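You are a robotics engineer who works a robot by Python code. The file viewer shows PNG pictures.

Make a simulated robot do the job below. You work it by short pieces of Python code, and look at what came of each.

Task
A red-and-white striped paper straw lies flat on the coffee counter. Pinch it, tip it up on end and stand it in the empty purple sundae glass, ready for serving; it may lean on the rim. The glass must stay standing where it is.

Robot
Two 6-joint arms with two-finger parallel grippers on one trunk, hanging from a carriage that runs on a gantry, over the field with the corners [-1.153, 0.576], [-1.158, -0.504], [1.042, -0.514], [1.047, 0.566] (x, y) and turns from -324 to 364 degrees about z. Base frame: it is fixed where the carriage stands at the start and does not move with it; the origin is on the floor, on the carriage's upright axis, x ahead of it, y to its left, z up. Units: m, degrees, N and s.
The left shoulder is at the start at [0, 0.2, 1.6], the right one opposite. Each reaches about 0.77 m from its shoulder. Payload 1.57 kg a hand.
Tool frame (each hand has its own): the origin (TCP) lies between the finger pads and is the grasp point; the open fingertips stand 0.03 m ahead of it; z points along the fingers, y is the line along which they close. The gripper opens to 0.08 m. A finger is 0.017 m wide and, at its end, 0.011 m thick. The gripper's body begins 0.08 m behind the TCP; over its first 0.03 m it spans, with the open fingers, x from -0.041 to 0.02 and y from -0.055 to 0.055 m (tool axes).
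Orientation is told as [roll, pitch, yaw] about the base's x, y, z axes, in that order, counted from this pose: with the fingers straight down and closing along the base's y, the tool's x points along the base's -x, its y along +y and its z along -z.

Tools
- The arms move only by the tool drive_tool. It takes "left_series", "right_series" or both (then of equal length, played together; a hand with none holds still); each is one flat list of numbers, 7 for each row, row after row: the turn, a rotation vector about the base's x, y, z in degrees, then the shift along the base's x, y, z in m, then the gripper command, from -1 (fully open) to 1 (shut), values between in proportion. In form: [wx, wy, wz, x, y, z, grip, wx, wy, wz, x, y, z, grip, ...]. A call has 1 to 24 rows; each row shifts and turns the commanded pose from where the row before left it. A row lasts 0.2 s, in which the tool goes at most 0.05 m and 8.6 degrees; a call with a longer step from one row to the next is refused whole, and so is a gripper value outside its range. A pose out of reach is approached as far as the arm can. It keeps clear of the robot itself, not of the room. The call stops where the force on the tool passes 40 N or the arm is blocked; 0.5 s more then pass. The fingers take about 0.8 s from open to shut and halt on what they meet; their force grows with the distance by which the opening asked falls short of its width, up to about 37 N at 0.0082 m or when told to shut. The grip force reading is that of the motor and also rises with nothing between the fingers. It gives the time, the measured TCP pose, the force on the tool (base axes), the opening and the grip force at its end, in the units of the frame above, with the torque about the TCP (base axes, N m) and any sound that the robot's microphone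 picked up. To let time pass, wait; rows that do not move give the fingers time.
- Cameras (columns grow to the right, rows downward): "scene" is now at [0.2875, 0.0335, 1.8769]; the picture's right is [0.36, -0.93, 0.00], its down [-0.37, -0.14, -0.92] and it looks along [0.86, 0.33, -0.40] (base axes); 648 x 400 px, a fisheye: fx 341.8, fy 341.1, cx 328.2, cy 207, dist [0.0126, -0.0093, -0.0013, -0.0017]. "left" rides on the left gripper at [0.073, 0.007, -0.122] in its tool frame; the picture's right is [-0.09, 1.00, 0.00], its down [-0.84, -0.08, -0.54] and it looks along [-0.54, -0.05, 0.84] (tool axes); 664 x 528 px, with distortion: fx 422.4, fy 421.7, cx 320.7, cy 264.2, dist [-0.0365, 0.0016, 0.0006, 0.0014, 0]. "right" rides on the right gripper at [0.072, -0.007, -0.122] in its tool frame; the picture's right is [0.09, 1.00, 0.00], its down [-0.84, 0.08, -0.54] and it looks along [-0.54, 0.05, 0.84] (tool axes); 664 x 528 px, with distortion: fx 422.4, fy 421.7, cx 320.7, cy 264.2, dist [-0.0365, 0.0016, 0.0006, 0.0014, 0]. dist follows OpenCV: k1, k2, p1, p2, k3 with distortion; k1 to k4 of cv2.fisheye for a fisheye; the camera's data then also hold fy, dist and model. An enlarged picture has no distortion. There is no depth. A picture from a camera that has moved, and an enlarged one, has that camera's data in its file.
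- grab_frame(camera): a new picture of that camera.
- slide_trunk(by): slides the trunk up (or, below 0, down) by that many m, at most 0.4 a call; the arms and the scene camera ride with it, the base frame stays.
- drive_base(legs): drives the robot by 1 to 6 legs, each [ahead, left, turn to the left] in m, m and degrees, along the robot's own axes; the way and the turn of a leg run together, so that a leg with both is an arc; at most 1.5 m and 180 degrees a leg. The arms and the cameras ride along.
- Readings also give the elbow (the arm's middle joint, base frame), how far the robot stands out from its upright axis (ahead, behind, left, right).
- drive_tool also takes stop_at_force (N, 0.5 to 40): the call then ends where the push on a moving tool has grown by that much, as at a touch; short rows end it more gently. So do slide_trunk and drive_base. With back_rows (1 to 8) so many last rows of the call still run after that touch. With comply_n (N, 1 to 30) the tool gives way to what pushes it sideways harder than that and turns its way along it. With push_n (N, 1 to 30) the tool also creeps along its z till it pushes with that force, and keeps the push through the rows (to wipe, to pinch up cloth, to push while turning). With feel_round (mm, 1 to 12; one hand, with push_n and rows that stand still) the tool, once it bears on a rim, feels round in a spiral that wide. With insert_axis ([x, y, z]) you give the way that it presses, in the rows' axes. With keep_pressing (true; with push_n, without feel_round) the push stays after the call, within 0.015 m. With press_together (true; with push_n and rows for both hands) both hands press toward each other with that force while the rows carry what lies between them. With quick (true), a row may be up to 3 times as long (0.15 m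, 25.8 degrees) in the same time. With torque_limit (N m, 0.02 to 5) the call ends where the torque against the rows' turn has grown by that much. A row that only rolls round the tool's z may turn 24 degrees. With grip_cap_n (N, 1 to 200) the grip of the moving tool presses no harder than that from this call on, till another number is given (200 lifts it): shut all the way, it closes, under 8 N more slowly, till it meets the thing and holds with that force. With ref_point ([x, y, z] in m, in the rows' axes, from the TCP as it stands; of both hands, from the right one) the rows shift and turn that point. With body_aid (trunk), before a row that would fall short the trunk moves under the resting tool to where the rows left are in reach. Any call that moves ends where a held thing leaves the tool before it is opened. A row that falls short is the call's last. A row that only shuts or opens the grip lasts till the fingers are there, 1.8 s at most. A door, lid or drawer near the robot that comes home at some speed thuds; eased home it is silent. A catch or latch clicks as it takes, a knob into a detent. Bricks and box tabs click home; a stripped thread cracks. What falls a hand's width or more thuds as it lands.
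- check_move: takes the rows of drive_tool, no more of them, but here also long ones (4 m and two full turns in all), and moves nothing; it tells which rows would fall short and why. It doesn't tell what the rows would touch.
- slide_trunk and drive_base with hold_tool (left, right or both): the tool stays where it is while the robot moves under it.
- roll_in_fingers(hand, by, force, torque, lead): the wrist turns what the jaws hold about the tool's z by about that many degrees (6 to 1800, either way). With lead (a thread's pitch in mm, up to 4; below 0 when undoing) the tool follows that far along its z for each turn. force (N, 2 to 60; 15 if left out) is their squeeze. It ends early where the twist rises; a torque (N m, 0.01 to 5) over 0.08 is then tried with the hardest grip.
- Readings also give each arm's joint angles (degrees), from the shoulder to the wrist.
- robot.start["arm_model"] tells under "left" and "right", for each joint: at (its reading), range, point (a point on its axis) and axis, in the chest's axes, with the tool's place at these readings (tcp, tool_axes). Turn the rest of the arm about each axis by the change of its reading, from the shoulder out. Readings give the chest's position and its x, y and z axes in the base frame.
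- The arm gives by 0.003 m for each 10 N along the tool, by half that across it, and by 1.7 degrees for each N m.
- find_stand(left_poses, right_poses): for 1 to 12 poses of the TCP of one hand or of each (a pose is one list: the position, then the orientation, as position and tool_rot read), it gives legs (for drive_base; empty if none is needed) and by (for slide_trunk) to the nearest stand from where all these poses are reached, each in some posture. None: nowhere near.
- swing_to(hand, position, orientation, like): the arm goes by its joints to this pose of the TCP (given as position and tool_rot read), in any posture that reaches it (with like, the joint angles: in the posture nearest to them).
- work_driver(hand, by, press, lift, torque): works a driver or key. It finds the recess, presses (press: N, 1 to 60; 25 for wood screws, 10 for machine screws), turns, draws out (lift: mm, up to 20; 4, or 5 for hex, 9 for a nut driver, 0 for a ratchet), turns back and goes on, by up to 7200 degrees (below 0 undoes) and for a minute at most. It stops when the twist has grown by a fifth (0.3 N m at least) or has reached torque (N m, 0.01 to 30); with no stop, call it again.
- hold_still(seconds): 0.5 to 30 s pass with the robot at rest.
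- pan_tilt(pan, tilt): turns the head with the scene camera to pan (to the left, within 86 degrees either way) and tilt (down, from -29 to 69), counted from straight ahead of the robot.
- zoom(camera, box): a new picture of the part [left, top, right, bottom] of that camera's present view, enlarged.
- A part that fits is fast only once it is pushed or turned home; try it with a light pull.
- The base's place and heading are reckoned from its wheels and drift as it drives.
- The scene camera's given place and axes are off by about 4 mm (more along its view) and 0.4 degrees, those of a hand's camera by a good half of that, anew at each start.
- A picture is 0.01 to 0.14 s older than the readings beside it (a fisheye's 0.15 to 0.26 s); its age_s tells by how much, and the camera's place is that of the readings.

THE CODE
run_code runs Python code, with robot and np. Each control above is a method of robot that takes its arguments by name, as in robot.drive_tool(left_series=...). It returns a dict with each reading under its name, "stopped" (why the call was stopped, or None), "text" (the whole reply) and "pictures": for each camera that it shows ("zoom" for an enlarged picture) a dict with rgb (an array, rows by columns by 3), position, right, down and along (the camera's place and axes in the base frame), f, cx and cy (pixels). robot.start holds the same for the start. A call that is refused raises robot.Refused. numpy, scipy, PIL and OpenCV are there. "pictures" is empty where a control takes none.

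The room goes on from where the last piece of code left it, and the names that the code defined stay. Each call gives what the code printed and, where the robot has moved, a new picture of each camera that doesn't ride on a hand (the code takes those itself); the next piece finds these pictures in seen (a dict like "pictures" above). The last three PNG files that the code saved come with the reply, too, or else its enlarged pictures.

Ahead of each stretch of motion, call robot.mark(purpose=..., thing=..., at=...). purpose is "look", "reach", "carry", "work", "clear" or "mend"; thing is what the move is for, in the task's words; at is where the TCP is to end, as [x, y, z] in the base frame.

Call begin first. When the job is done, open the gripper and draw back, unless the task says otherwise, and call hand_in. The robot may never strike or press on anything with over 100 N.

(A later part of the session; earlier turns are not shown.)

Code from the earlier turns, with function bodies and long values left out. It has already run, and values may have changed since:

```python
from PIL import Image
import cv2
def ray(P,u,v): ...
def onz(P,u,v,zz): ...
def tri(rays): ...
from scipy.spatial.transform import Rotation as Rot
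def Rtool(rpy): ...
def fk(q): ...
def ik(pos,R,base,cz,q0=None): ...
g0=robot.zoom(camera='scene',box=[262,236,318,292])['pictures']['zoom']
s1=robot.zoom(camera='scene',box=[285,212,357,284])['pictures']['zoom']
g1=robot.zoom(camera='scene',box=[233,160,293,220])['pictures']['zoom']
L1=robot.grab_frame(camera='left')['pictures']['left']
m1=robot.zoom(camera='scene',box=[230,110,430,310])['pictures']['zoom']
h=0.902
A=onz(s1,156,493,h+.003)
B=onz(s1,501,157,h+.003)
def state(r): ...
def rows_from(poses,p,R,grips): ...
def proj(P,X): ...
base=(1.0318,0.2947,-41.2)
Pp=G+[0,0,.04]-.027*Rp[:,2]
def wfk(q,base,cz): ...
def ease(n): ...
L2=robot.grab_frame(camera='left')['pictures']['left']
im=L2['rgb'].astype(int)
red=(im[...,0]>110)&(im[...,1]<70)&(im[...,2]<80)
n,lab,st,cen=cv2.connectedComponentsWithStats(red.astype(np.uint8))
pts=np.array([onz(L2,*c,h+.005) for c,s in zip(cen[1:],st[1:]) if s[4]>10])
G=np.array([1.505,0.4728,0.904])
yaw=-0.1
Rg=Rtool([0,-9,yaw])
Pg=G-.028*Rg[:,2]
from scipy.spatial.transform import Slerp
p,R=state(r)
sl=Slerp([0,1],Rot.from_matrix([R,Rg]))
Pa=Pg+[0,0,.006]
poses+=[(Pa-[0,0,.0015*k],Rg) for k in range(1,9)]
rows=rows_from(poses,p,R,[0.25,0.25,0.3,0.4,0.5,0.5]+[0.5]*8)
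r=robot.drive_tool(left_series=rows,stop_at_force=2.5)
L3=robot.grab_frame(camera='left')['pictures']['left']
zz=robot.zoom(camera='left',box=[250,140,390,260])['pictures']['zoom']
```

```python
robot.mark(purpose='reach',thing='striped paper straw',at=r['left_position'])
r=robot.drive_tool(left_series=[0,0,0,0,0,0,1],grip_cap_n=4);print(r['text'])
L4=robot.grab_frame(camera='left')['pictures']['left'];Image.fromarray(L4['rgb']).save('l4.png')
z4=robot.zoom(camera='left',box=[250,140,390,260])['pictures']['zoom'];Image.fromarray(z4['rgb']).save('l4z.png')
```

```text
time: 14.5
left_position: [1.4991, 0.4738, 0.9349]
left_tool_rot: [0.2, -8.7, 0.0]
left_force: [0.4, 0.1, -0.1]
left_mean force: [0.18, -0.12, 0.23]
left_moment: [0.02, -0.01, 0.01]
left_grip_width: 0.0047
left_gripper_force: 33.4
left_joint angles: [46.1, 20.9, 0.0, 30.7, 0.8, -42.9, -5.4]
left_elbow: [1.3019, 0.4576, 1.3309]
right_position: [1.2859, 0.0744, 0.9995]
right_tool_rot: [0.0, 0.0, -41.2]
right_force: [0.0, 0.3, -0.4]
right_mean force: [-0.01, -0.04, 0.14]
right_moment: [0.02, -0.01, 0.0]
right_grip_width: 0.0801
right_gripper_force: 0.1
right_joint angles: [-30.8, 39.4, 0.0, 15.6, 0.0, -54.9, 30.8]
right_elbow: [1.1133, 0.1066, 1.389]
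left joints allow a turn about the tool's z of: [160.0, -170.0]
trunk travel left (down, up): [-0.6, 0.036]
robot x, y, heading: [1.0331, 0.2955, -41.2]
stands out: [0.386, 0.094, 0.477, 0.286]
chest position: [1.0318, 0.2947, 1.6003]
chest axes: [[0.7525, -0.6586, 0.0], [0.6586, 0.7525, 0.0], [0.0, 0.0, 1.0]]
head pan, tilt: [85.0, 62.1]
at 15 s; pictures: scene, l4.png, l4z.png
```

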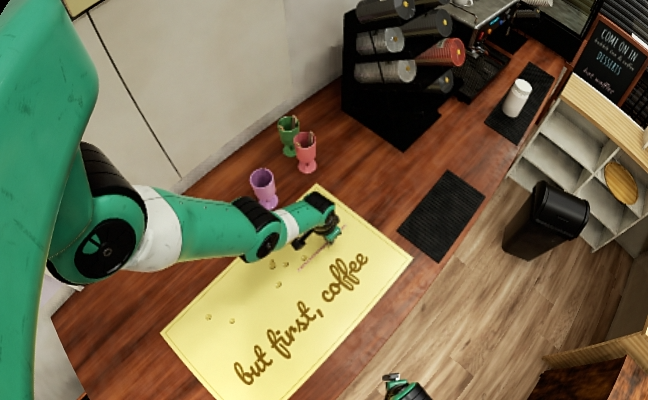

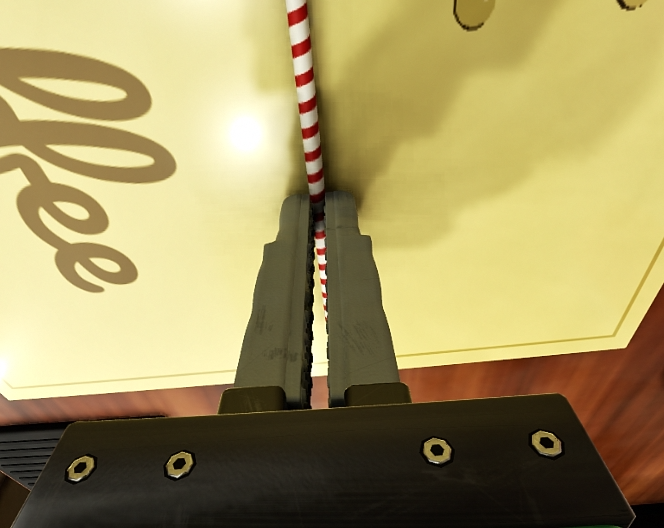

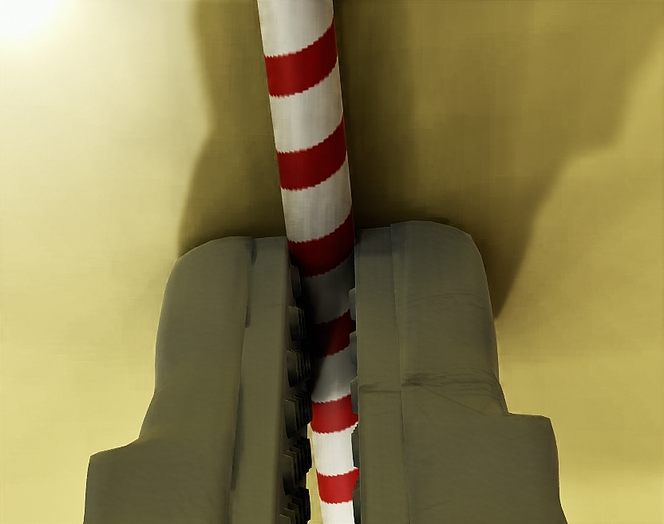

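```python
h=0.904
off=np.mean([onz(L2,599,279,h)-onz(m1,281,243,h),onz(L2,345,260,h+.003)-onz(s1,501,157,h+.003)],0);print('off',off)
Cs=onz(g1,370,416,0.904)
def circ(im,P,c,rad,zz,col):
    pts=np.array([proj(P,[c[0]+rad*np.cos(t),c[1]+rad*np.sin(t),zz]) for t in np.linspace(0,2*np.pi,60)])
    cv2.polylines(im,[np.round(pts*16).astype(np.int32)],True,col,1,cv2.LINE_AA,4)
ims=[]
for P,c in((g1,Cs),(g0,onz(g0,318,456,0.904))):
    im=P['rgb'].copy()
    circ(im,P,c,.033,1.037,(0,255,0));circ(im,P,c,.031,0.968,(255,255,0));circ(im,P,c,.02,0.95,(0,255,255));circ(im,P,c,.03,0.904,(0,255,0))
    ims.append(cv2.resize(im[160:500,200:460],None,fx=2,fy=2))
Image.fromarray(np.hstack(ims)).save('fit.png')
p,R=state(r);q0=np.array(r['left_joint angles'])
Bf=onz(L3,331,326,.907);print('far',Bf)
An=np.array([Bf[0]-.198,p[1],.907]);Bf[1]=p[1]
eA=R.T@(An-p);eB=R.T@(Bf-p);print(eA,eB)
C=(Cs+off)[:2];print('C',C)
sh=np.array([1.0318,0.2947])+0.1996*np.array([0.6586,0.7525])
az=np.degrees(np.arctan2(*(C-sh)[::-1]));f2=np.array([np.cos(np.radians(az)),np.sin(np.radians(az)),0]);print(az)
Rh=Rtool([0,-90,az]);Ph=np.r_[C,1.067]-0.003*f2-Rh@eA
q1,e=ik(Ph,Rh,base,1.6003,[80,-20,0,85,0,25,0]);print(Ph,q1,e)
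Rf=Rtool([0,-86,az]);Pf=np.r_[C,0.957]-0.004*f2-Rf@eA
print(Pf,ik(Pf,Rf,base,1.6003,[80,-20,0,85,0,25,0]))
N=16;t=np.arange(1,N+1)/N
sm=lambda x:(lambda y:3*y*y-2*y**3)(np.clip(x,0,1))
poses=[];pe,Re=wfk(q0,base,1.6003)
for ti in t:
    s_p=0.45*ti+0.55*sm(ti)
    pit=-8.7+(-90+8.7)*s_p
    s_y=sm((ti-.2)/.8)
    a0=np.degrees(np.arctan2(*(p[:2]-sh)[::-1]));a=a0+(az-a0)*s_y
    yw=a-a0*(1-sm(ti/.5))
    Ri=Rtool([0,pit,yw])
    rad=np.linalg.norm(p[:2]-sh)+(np.linalg.norm(Ph[:2]-sh)-np.linalg.norm(p[:2]-sh))*sm((ti-.3)/.7)
    zend=.907+(1.067-.907)*(0.5*sm(ti/.85)+0.5*np.sin(min(ti/.85,1)*np.pi/2))
    Pi=np.r_[sh+rad*np.array([np.cos(np.radians(a)),np.sin(np.radians(a))]),zend-(Ri@eA)[2]]
    poses.append((Pi,Ri))
qq=q0
for Pi,Ri in poses:
    qq,e=ik(Pi,Ri,base,1.6003,qq);E=Pi+Ri@eA
    print(Pi,E,round(np.linalg.norm(E[:2]-C),3),qq,e)
rows=rows_from(poses,p,R,[1]*N)
M=np.array(rows).reshape(-1,7);print(np.linalg.norm(M[:,:3],axis=1),np.linalg.norm(M[:,3:6],axis=1))
print(robot.check_move(left_series=rows)['text'])
```

```text
off [0.0013 0.0066 0.    ]
far [1.5718 0.4725 0.907 ]
[ 0.1281 -0.      0.0086] [-0.0676 -0.0001  0.0386]
C [1.4651 0.6957]
39.72572540766882
[1.4561 0.6883 1.1951] [ 80.9 -17.    0.   88.7  -0.1  18.4   0.1] 0.0
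[1.4623 0.6934 1.0854] (array([80.9, -0.6,  0. , 43. , -0. , 43.6,  0. ]), np.float64(0.0))
[1.4991 0.4738 0.9514] [1.3753 0.4733 0.9175] 0.24 [ 46.8  13.1   0.   48.5   1.4 -50.2  -6.2] 0.0
[1.4991 0.4738 0.9719] [1.3777 0.4721 0.93  ] 0.24 [ 47.    7.1   0.   62.1   1.6 -54.1  -5.8] 0.0
[1.4991 0.4738 0.9954] [1.3814 0.4706 0.9441] 0.24 [ 47.1   1.7   0.   73.2   1.8 -55.   -5.1] 2.38
[1.4989 0.4761 1.021 ] [1.3864 0.4705 0.9593] 0.239 [ 47.5  -3.4   0.   83.5   1.7 -55.   -4.1] 2.6
[1.498  0.4848 1.0476] [1.3924 0.4751 0.9752] 0.232 [ 48.8  -7.8   0.   92.7   1.5 -54.4  -2.9] 0.0
[1.4974 0.4989 1.0743] [1.4007 0.4846 0.9911] 0.221 [ 50.9 -11.8   0.   99.7   1.  -51.4  -1.6] 0.0
[1.4969 0.5176 1.1001] [1.4109 0.4992 1.0066] 0.204 [ 53.7 -15.1   0.  104.9   0.4 -46.9  -0.5] 0.0
[1.4957 0.5398 1.1241] [1.4218 0.5187 1.0213] 0.182 [ 57.1 -17.7   0.  108.3   0.  -41.3  -0. ] 0.0
[1.4933 0.5642 1.1455] [1.4323 0.5422 1.0347] 0.157 [ 61.1 -19.7   0.  110.1   0.  -34.6  -0. ] 0.0
[1.4892 0.5897 1.1636] [1.4414 0.5684 1.0463] 0.129 [ 65.2 -20.9   0.  110.1   0.  -27.1  -0. ] 0.0
[1.4835 0.6147 1.1779] [1.4485 0.5962 1.0558] 0.101 [ 69.2 -21.5   0.  108.7   0.  -19.   -0. ] 0.0
[1.4766 0.6381 1.188 ] [1.4533 0.6237 1.0626] 0.073 [ 72.9 -21.3   0.  105.9   0.1 -10.7  -0.1] 0.0
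[1.4693 0.6583 1.1938] [1.4562 0.6491 1.0664] 0.047 [ 76.1 -20.6   0.  101.9   0.3  -2.3  -0.3] 0.0
[1.4627 0.6742 1.1953] [1.458  0.6706 1.067 ] 0.026 [ 78.7 -19.4   0.   97.1  -0.1   5.8   0.1] 0.0
[1.4579 0.6846 1.1954] [1.4598 0.686  1.067 ] 0.011 [ 80.3 -18.1   0.   92.4  -0.   12.9   0.1] 0.0
[1.4562 0.6883 1.1951] [1.4628 0.6938 1.067 ] 0.003 [ 80.9 -17.    0.   88.7  -0.   18.4   0. ] 0.0
[2.8012 3.7474 4.5603 5.3068 6.1509 6.8484 7.3128 7.5128 7.5682 7.5207
 7.2577 6.7764 6.0775 5.1677 4.0685 2.8534] [0.0165 0.0205 0.0235 0.0257 0.028  0.0302 0.0319 0.0327 0.0326 0.0315
 0.0294 0.0263 0.0223 0.0173 0.0114 0.0041]
every row is in reach
at 15 s; pictures: scene, fit.png
```

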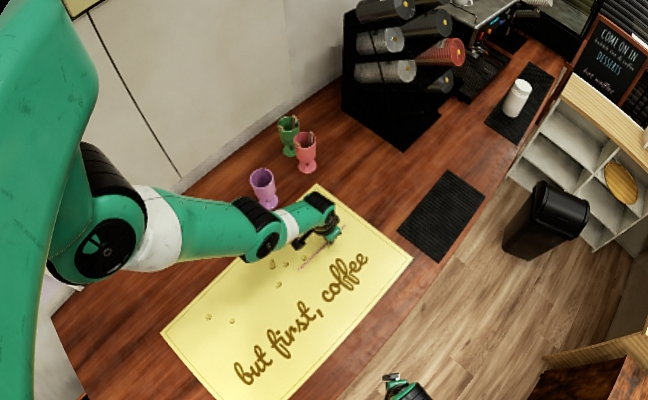

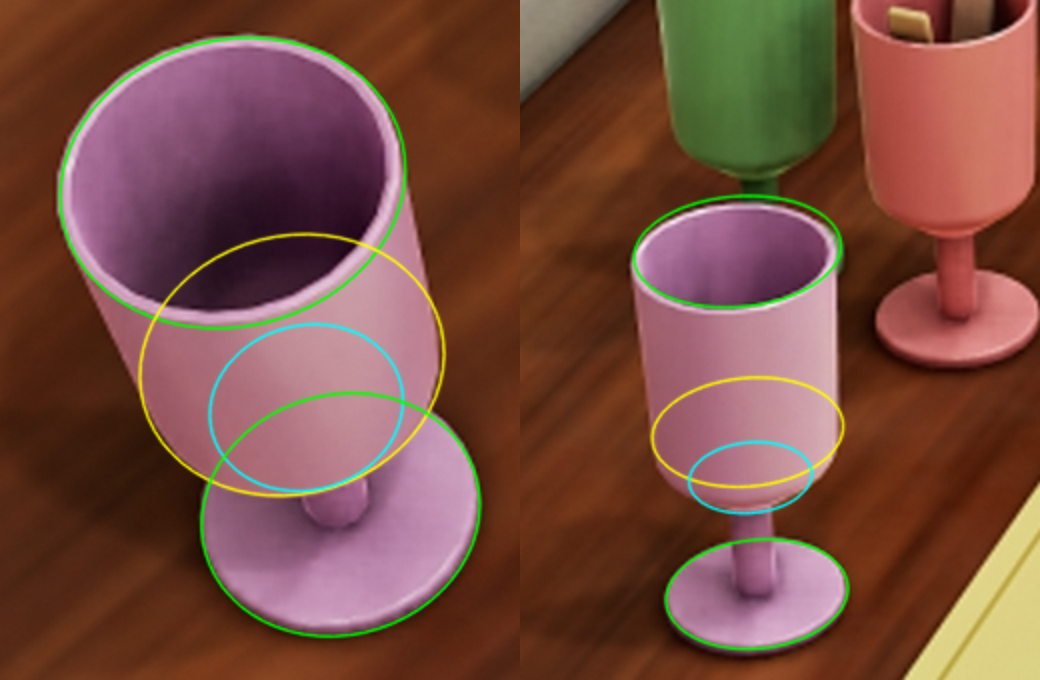

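```python
poses2=[]
for ti,(Pi,Ri) in zip(t,poses):
    extra=2.0*np.sin(np.pi*min(ti/.55,1))
    Rn=Ri@Rot.from_euler('y',-extra,degrees=True).as_matrix()
    poses2.append((Pi,Rn))
qq=q0;ok=True
for Pi,Ri in poses2[:7]:
    qq,e=ik(Pi,Ri,base,1.6003,qq);print((Pi+Ri@eA)[2].round(4),qq,e);ok&=e<.5
assert ok
rows=rows_from(poses2,p,R,[1]*N)
robot.mark(purpose='carry',thing='striped paper straw',at=[float(x) for x in Ph])
r=robot.drive_tool(left_series=rows);print(r['text'])
L5=robot.grab_frame(camera='left')['pictures']['left'];Image.fromarray(L5['rgb']).save('l5.png')
g5=robot.zoom(camera='scene',box=[205,125,305,225])['pictures']['zoom']
p,R=state(r);im=g5['rgb'].copy()
for X in (p+R@eA-off,p+R@eB-off): cv2.circle(im,tuple(int(round(v)) for v in proj(g5,X)),5,(0,255,255),1)
Image.fromarray(im).save('g5.png');print(p+R@eA)
```

```text
0.9159 [ 46.9  12.5   0.   49.3   1.5 -49.7  -6.3] 0.0
0.9272 [ 47.1   6.1   0.   63.    1.8 -52.7  -6. ] 0.0
0.9405 [ 47.2   0.6   0.   74.5   2.  -53.7  -5.3] 0.0
0.9555 [ 47.6  -4.4   0.   84.4   2.  -53.2  -4.3] 0.0
0.9716 [ 48.9  -8.9   0.   92.7   1.7 -51.4  -3.1] 0.0
0.9882 [ 50.9 -12.6   0.   99.5   1.1 -48.6  -1.7] 0.0
1.0048 [ 53.7 -15.7   0.  104.6   0.4 -44.8  -0.6] 0.0
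time: 17.9
left_position: [1.4681, 0.6574, 1.1935]
left_tool_rot: [-1.0, -79.4, 36.0]
left_force: [0.0, -0.3, -0.3]
left_moment: [0.0, -0.01, 0.03]
left_grip_width: 0.0051
left_gripper_force: 6.6
left_joint angles: [75.6, -20.9, 0.0, 101.7, -20.1, -1.4, 20.4]
left_elbow: [1.0988, 0.4017, 1.3077]
left hand out of reach, approached as far as the arm can: row 14 (row 14: the arm can't take that pose from this posture; short by 0.016 m and 5.0 degrees)
right_position: [1.2859, 0.0745, 0.9994]
right_tool_rot: [0.0, 0.0, -41.2]
right_force: [0.0, -0.9, 0.1]
right_moment: [0.01, 0.01, 0.01]
right_grip_width: 0.0801
right_gripper_force: 0.1
right_joint angles: [-30.8, 39.4, 0.0, 15.5, 0.0, -54.9, 30.8]
right_elbow: [1.1133, 0.1066, 1.389]
left joints allow a turn about the tool's z of: [270.0, -150.0]
trunk travel left (down, up): [-0.6, 0.036]
robot x, y, heading: [1.0331, 0.2955, -41.2]
stands out: [0.386, 0.094, 0.593, 0.286]
chest position: [1.0318, 0.2947, 1.6003]
chest axes: [[0.7525, -0.6586, 0.0], [0.6586, 0.7525, 0.0], [0.0, 0.0, 1.0]]
head pan, tilt: [85.0, 62.1]
[1.456  0.6484 1.066 ]
at 18 s; pictures: scene, l5.png, g5.png
```

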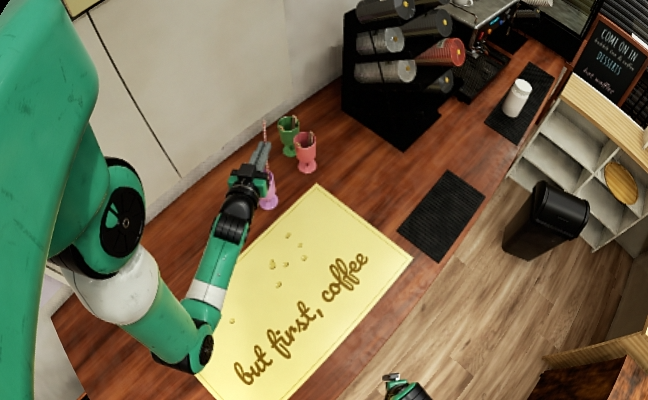

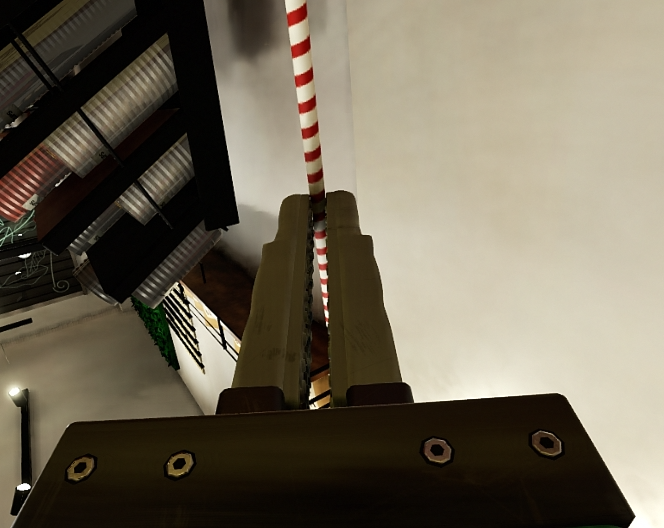

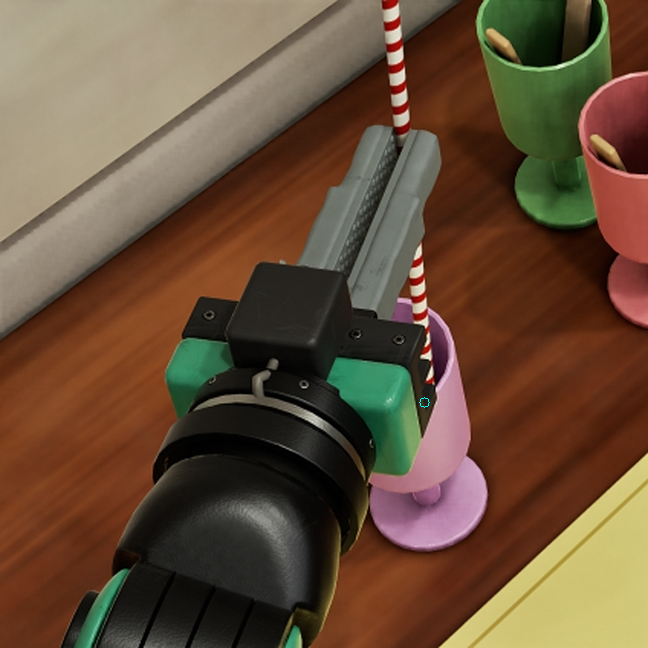

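```python
q0=np.array(r['left_joint angles']);p,R=state(r)
pm,Rm=wfk(q0,base,1.6003);print(pm-p,Rot.from_matrix(Rm@R.T).as_rotvec(degrees=True))
poses=[wfk(q0+(q1-q0)*s,base,1.6003) for s in (.3,.6,.85,1)]
for Pi,Ri in poses: print(Pi,Pi+Ri@eA)
rows=rows_from(poses,pm,Rm,[1]*4)
print(robot.check_move(left_series=rows)['text'])
```

```text
[ 0.0004 -0.0013  0.0003] [ 0.0261 -0.0809 -0.088 ]
[1.4696 0.6619 1.1932] [1.4633 0.6565 1.065 ]
[1.4668 0.6712 1.1939] [1.4665 0.6699 1.0655]
[1.4614 0.6813 1.1951] [1.4657 0.6842 1.0668]
[1.4566 0.6883 1.1958] [1.4634 0.6939 1.0677]
left hand would fall short: row 1, 2, 3, 4 (row 1: the arm can't take that pose from this posture; short by 0.006 m and 3.0 degrees; another posture of the arm reaches the last pose; with body_aid the robot looks for a place from which the rows are in reach)
at 18 s; pictures: scene
```

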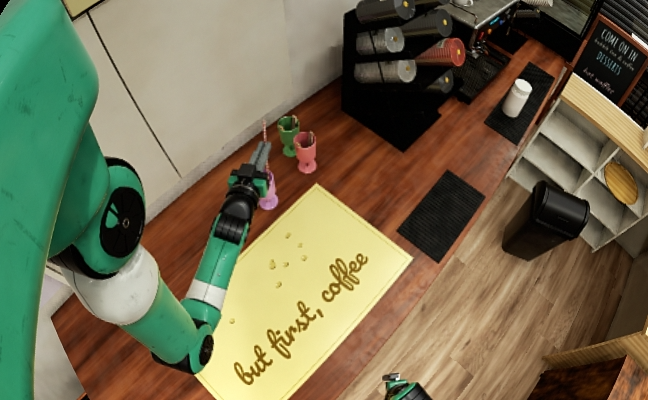

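```python
Rh=Rtool([0,-88,az]);Ph=np.r_[C,1.067]+0.0*f2-Rh@eA
q1,e=ik(Ph,Rh,base,1.6003,q1);print(Ph,q1,e)
robot.mark(purpose='carry',thing='striped paper straw',at=[float(x) for x in Ph])
r=robot.swing_to(hand='left',position=[float(x) for x in Ph],orientation=[0,-88,float(az)],like=[float(x) for x in q1]);print(r['text'])
L6=robot.grab_frame(camera='left')['pictures']['left'];Image.fromarray(L6['rgb']).save('l6.png')
R6=robot.grab_frame(camera='right')['pictures']['right'];Image.fromarray(R6['rgb']).save('r6.png')
g6=robot.zoom(camera='scene',box=[195,105,315,225])['pictures']['zoom']
p,R=state(r);im=g6['rgb'].copy()
for X in (p+R@eA-off,p+R@eB-off,p+R@[0,0,.028]-off): cv2.circle(im,tuple(int(round(v)) for v in proj(g6,X)),5,(0,255,255),1)
circ(im,g6,Cs,.033,1.037,(0,255,0));circ(im,g6,Cs,.03,.904,(0,255,0))
Image.fromarray(im).save('g6.png');print(p+R@eA)
```

```text
[1.4619 0.6931 1.1953] [ 80.9 -16.4   0.   90.3  -0.1  14.1   0.1] 0.0
time: 19.5
left_position: [1.4621, 0.6935, 1.196]
left_tool_rot: [-3.7, -87.9, 43.4]
left_force: [0.4, 0.2, -0.5]
left_moment: [0.0, -0.02, 0.0]
left_grip_width: 0.0051
left_gripper_force: 6.5
left_joint angles: [80.7, -16.6, 0.0, 90.8, 1.4, 13.6, -1.2]
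left_elbow: [1.1205, 0.412, 1.3009]
right_position: [1.2859, 0.0744, 0.9995]
right_tool_rot: [0.0, 0.0, -41.2]
right_force: [-0.5, 0.4, 0.1]
right_moment: [0.01, 0.0, 0.02]
right_grip_width: 0.0801
right_gripper_force: 0.1
right_joint angles: [-30.8, 39.4, 0.0, 15.5, 0.0, -54.9, 30.8]
right_elbow: [1.1133, 0.1066, 1.389]
trunk travel left (down, up): [-0.6, 0.036]
robot x, y, heading: [1.0331, 0.2955, -41.2]
stands out: [0.386, 0.094, 0.614, 0.286]
chest position: [1.0318, 0.2947, 1.6003]
chest axes: [[0.7525, -0.6586, 0.0], [0.6586, 0.7525, 0.0], [0.0, 0.0, 1.0]]
head pan, tilt: [85.0, 62.1]
[1.4653 0.6958 1.0676]
at 19 s; pictures: scene, l6.png, r6.png, g6.png
```

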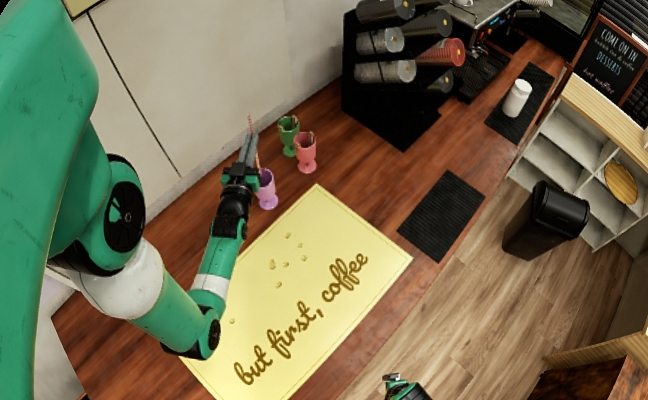

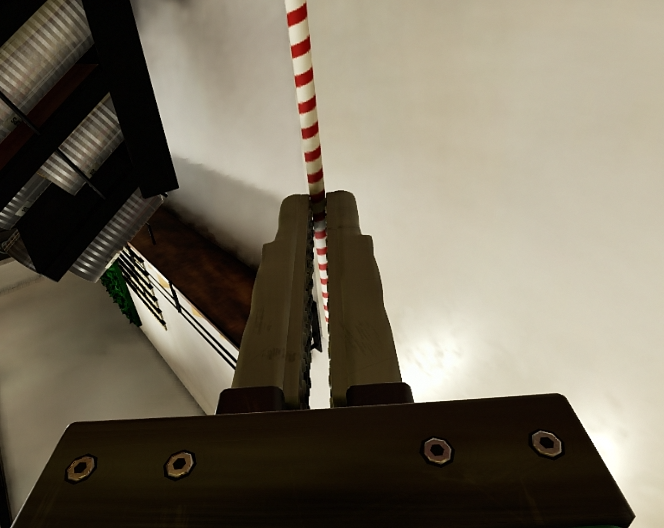

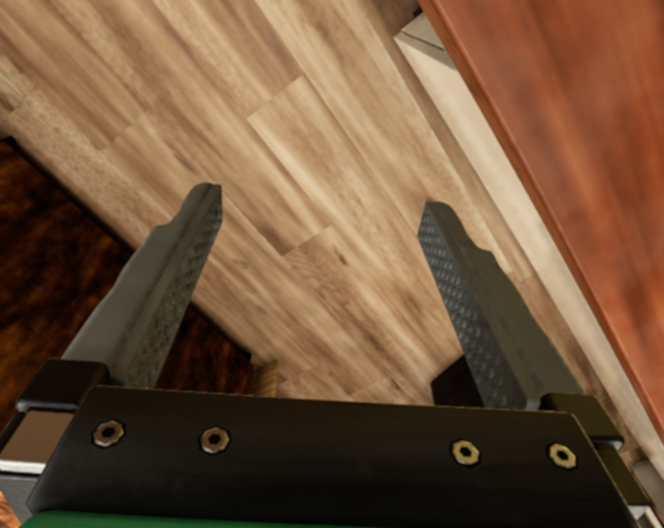

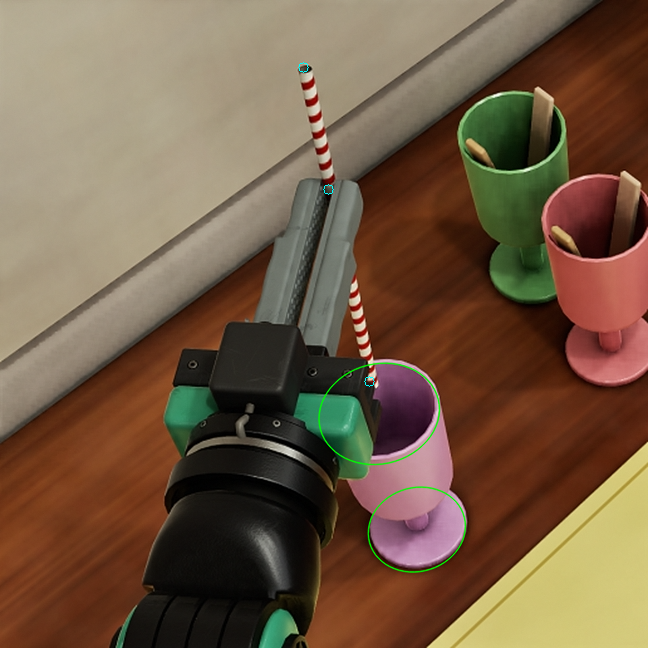

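```python
im=(255*np.clip(g1['rgb']/110.,0,1)**0.7).astype(np.uint8)
im2=im.copy()
for zz_,col in((0.97,(255,255,0)),(0.96,(0,255,0)),(0.95,(0,255,255))): circ(im2,g1,Cs,.0275,zz_,col)
Image.fromarray(np.hstack([cv2.resize(x[170:340,220:410],None,fx=3,fy=3,interpolation=cv2.INTER_CUBIC) for x in(im,im2)])).save('floor.png')
```

```text
at 19 s; pictures: floor.png
```

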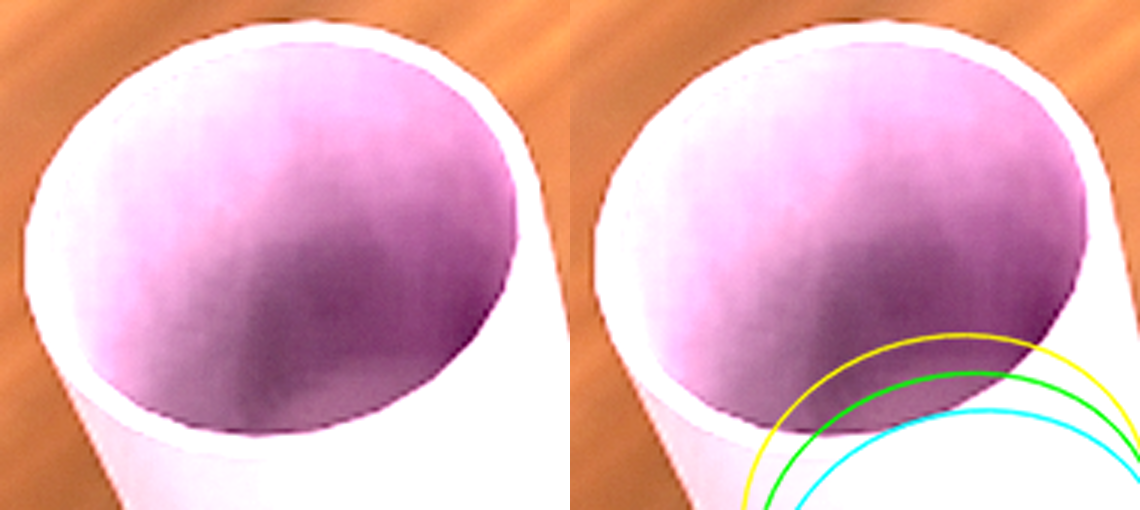

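```python
p,R=state(r)
Rf=Rtool([0,-86,az]);Pf=np.r_[C,0.959]-0.004*f2-Rf@eA
sl=Slerp([0,1],Rot.from_matrix([R,Rf]));Pa=Pf+[0,0,.006]
poses=[(p+(Pa-p)*s,sl(s).as_matrix()) for s in np.arange(1,9)/8]+[(Pa-[0,0,.0015*k],Rf) for k in range(1,5)]
rows=rows_from(poses,p,R,[1]*12)
c=robot.check_move(left_series=rows)['text'];print(c);assert 'every row' in c
robot.mark(purpose='carry',thing='striped paper straw',at=[float(x) for x in Pf])
r=robot.drive_tool(left_series=rows,stop_at_force=2);print(r['text'])
L7=robot.grab_frame(camera='left')['pictures']['left'];Image.fromarray(L7['rgb']).save('l7.png')
g7=robot.zoom(camera='scene',box=[210,120,315,225])['pictures']['zoom']
p,R=state(r);im=g7['rgb'].copy()
circ(im,g7,Cs,.033,1.037,(0,255,0));circ(im,g7,Cs,.03,.904,(0,255,0))
Image.fromarray(im).save('g7.png');print(p+R@eA)
```

```text
every row is in reach
time: 24.8
left_position: [1.4618, 0.6926, 1.0869]
left_tool_rot: [4.1, -86.0, 35.8]
left_force: [-1.1, -0.1, -0.8]
left_moment: [0.02, 0.02, 0.03]
left_grip_width: 0.0051
left_gripper_force: 6.9
left_joint angles: [80.7, -1.4, 0.0, 44.7, 0.5, 42.7, -0.7]
left_elbow: [1.1855, 0.4621, 1.2984]
right_position: [1.2859, 0.0745, 0.9995]
right_tool_rot: [0.0, 0.0, -41.2]
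right_force: [-0.6, -0.1, 0.0]
right_moment: [-0.03, 0.0, 0.01]
right_grip_width: 0.0801
right_gripper_force: 0.2
right_joint angles: [-30.8, 39.4, 0.0, 15.4, 0.0, -54.8, 30.8]
right_elbow: [1.1133, 0.1066, 1.389]
left joints allow a turn about the tool's z of: [170.0, -170.0]
trunk travel left (down, up): [-0.6, 0.036]
robot x, y, heading: [1.0331, 0.2955, -41.2]
stands out: [0.386, 0.094, 0.615, 0.286]
chest position: [1.0318, 0.2947, 1.6003]
chest axes: [[0.7525, -0.6586, 0.0], [0.6586, 0.7525, 0.0], [0.0, 0.0, 1.0]]
head pan, tilt: [85.0, 62.1]
[1.4612 0.6929 0.9585]
at 25 s; pictures: scene, l7.png, g7.png
```

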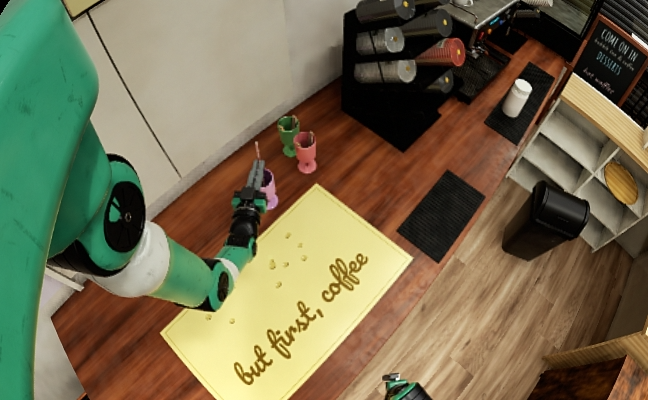

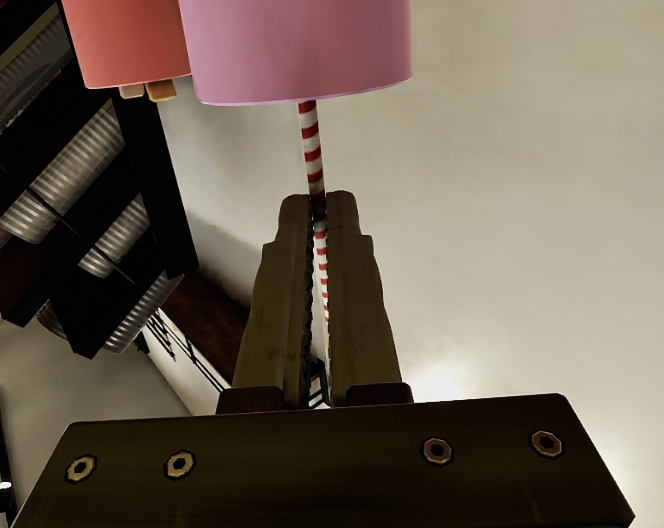

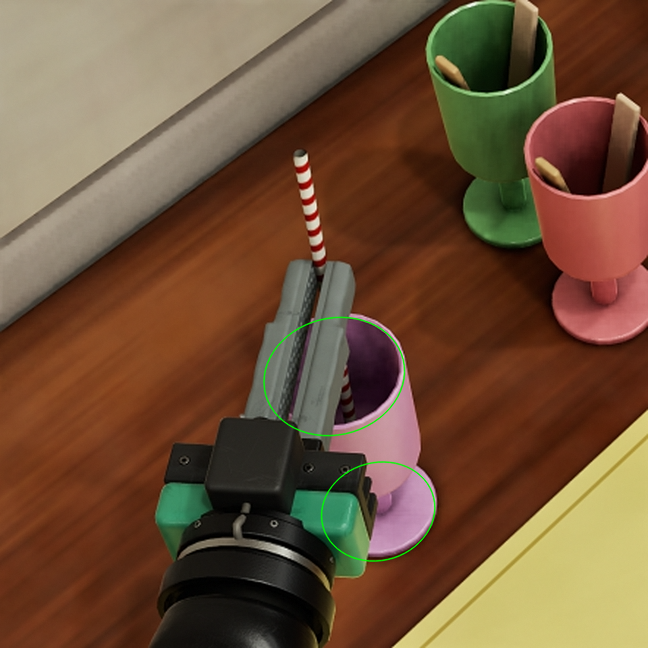

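```python
d=-0.10*f2+np.array([0,0,.025])
rows=[0,0,0,0,0,0,0.2]
for w,g in zip((.1,.2,.25,.25,.2),(0,-.3,-.6,-1,-1)): rows+=[0,0,0]+[float(x) for x in d*w]+[g]
c=robot.check_move(left_series=rows)['text'];print(c);assert 'every row' in c
robot.mark(purpose='clear',thing='striped paper straw',at=[float(x) for x in p+d])
r=robot.drive_tool(left_series=rows);print(r['text'])
L8=robot.grab_frame(camera='left')['pictures']['left'];Image.fromarray(L8['rgb']).save('l8.png')
g8=robot.zoom(camera='scene',box=[210,120,315,225])['pictures']['zoom']
Image.fromarray(g8['rgb']).save('g8.png')
```

```text
every row is in reach
time: 26.9
left_position: [1.385, 0.6292, 1.113]
left_tool_rot: [3.9, -85.8, 36.0]
left_force: [-0.3, -0.3, 0.2]
left_moment: [0.02, 0.01, -0.03]
left_grip_width: 0.0802
left_gripper_force: 0.0
left_joint angles: [79.9, -23.7, 0.0, 72.5, 1.9, 37.1, -1.7]
left_elbow: [1.0921, 0.3888, 1.3104]
right_position: [1.286, 0.0745, 0.9995]
right_tool_rot: [0.0, 0.0, -41.2]
right_force: [0.7, -0.2, -0.1]
right_moment: [0.0, -0.01, 0.01]
right_grip_width: 0.0801
right_gripper_force: 0.0
right_joint angles: [-30.8, 39.4, 0.0, 15.4, 0.0, -54.9, 30.8]
right_elbow: [1.1133, 0.1066, 1.389]
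left joints allow a turn about the tool's z of: [170.0, -170.0]
trunk travel left (down, up): [-0.6, 0.036]
robot x, y, heading: [1.0331, 0.2955, -41.2]
stands out: [0.386, 0.094, 0.522, 0.286]
chest position: [1.0318, 0.2947, 1.6003]
chest axes: [[0.7525, -0.6586, 0.0], [0.6586, 0.7525, 0.0], [0.0, 0.0, 1.0]]
head pan, tilt: [85.0, 62.1]
at 27 s; pictures: scene, l8.png, g8.png
```

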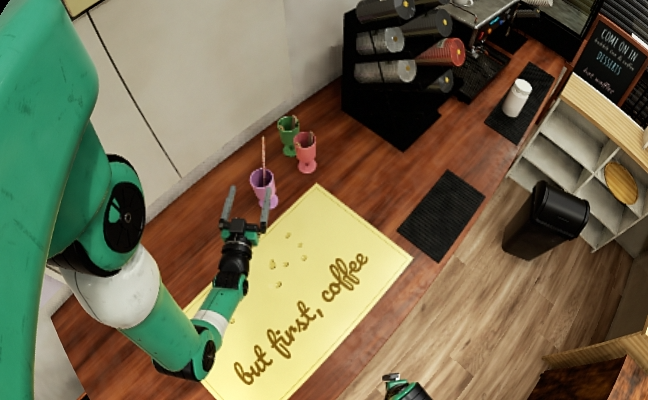

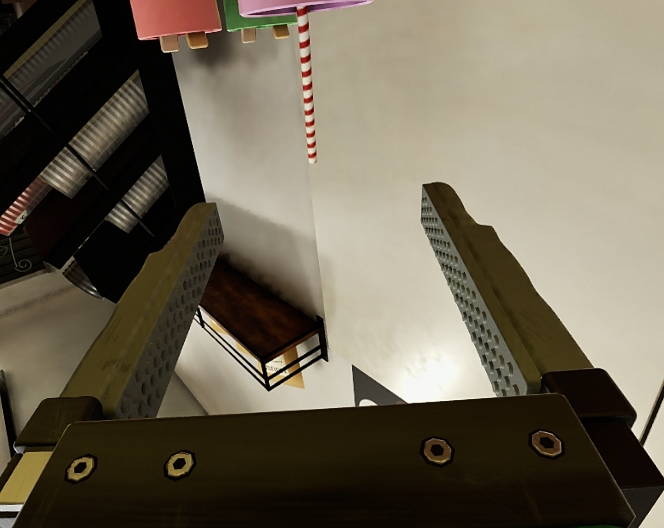

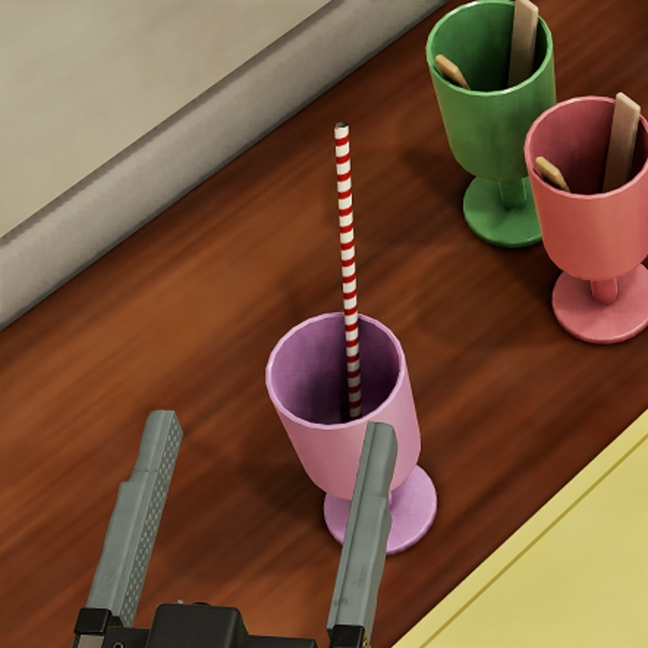

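```python
g9=robot.zoom(camera='scene',box=[210,120,315,225])['pictures']['zoom']
T,e=tri([ray(g9,342,126),ray(L8,313,162)]);print('top',T,e,'lean',np.degrees(np.arcsin(np.linalg.norm(T[:2]-C)/.198)))
print('rim now',onz(g9,336,368,1.037),'before',onz(g1,315,249.5,1.037))
print(np.abs(g9['rgb'].astype(int)-g8['rgb']).mean())
```

```text
top [1.5251 0.7332 1.1278] [np.float64(0.0020076495487075154), np.float64(0.0020076495487073597)] lean 20.9216032067592
rim now [1.4672 0.6914 1.037 ] before [1.4636 0.6895 1.037 ]
0.7984920362749581
at 27 s; pictures: 055_zoom.png
```

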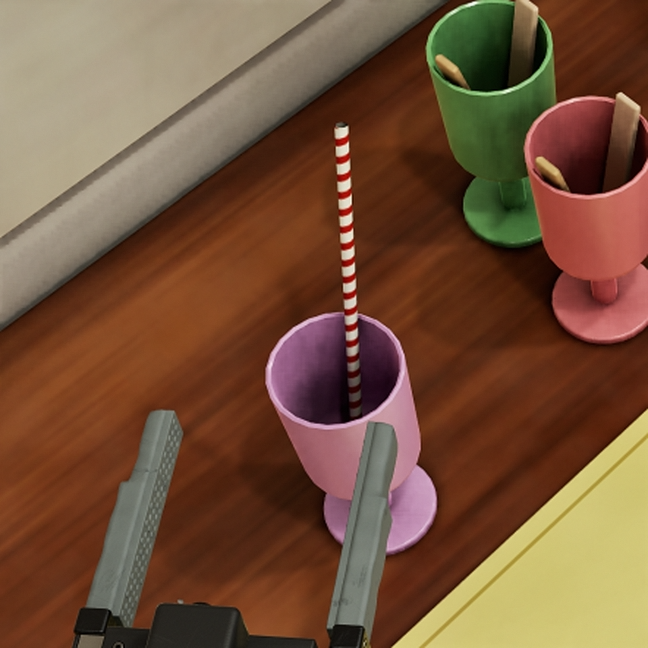

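Request:
hand_in()

```text
Handed in.
```

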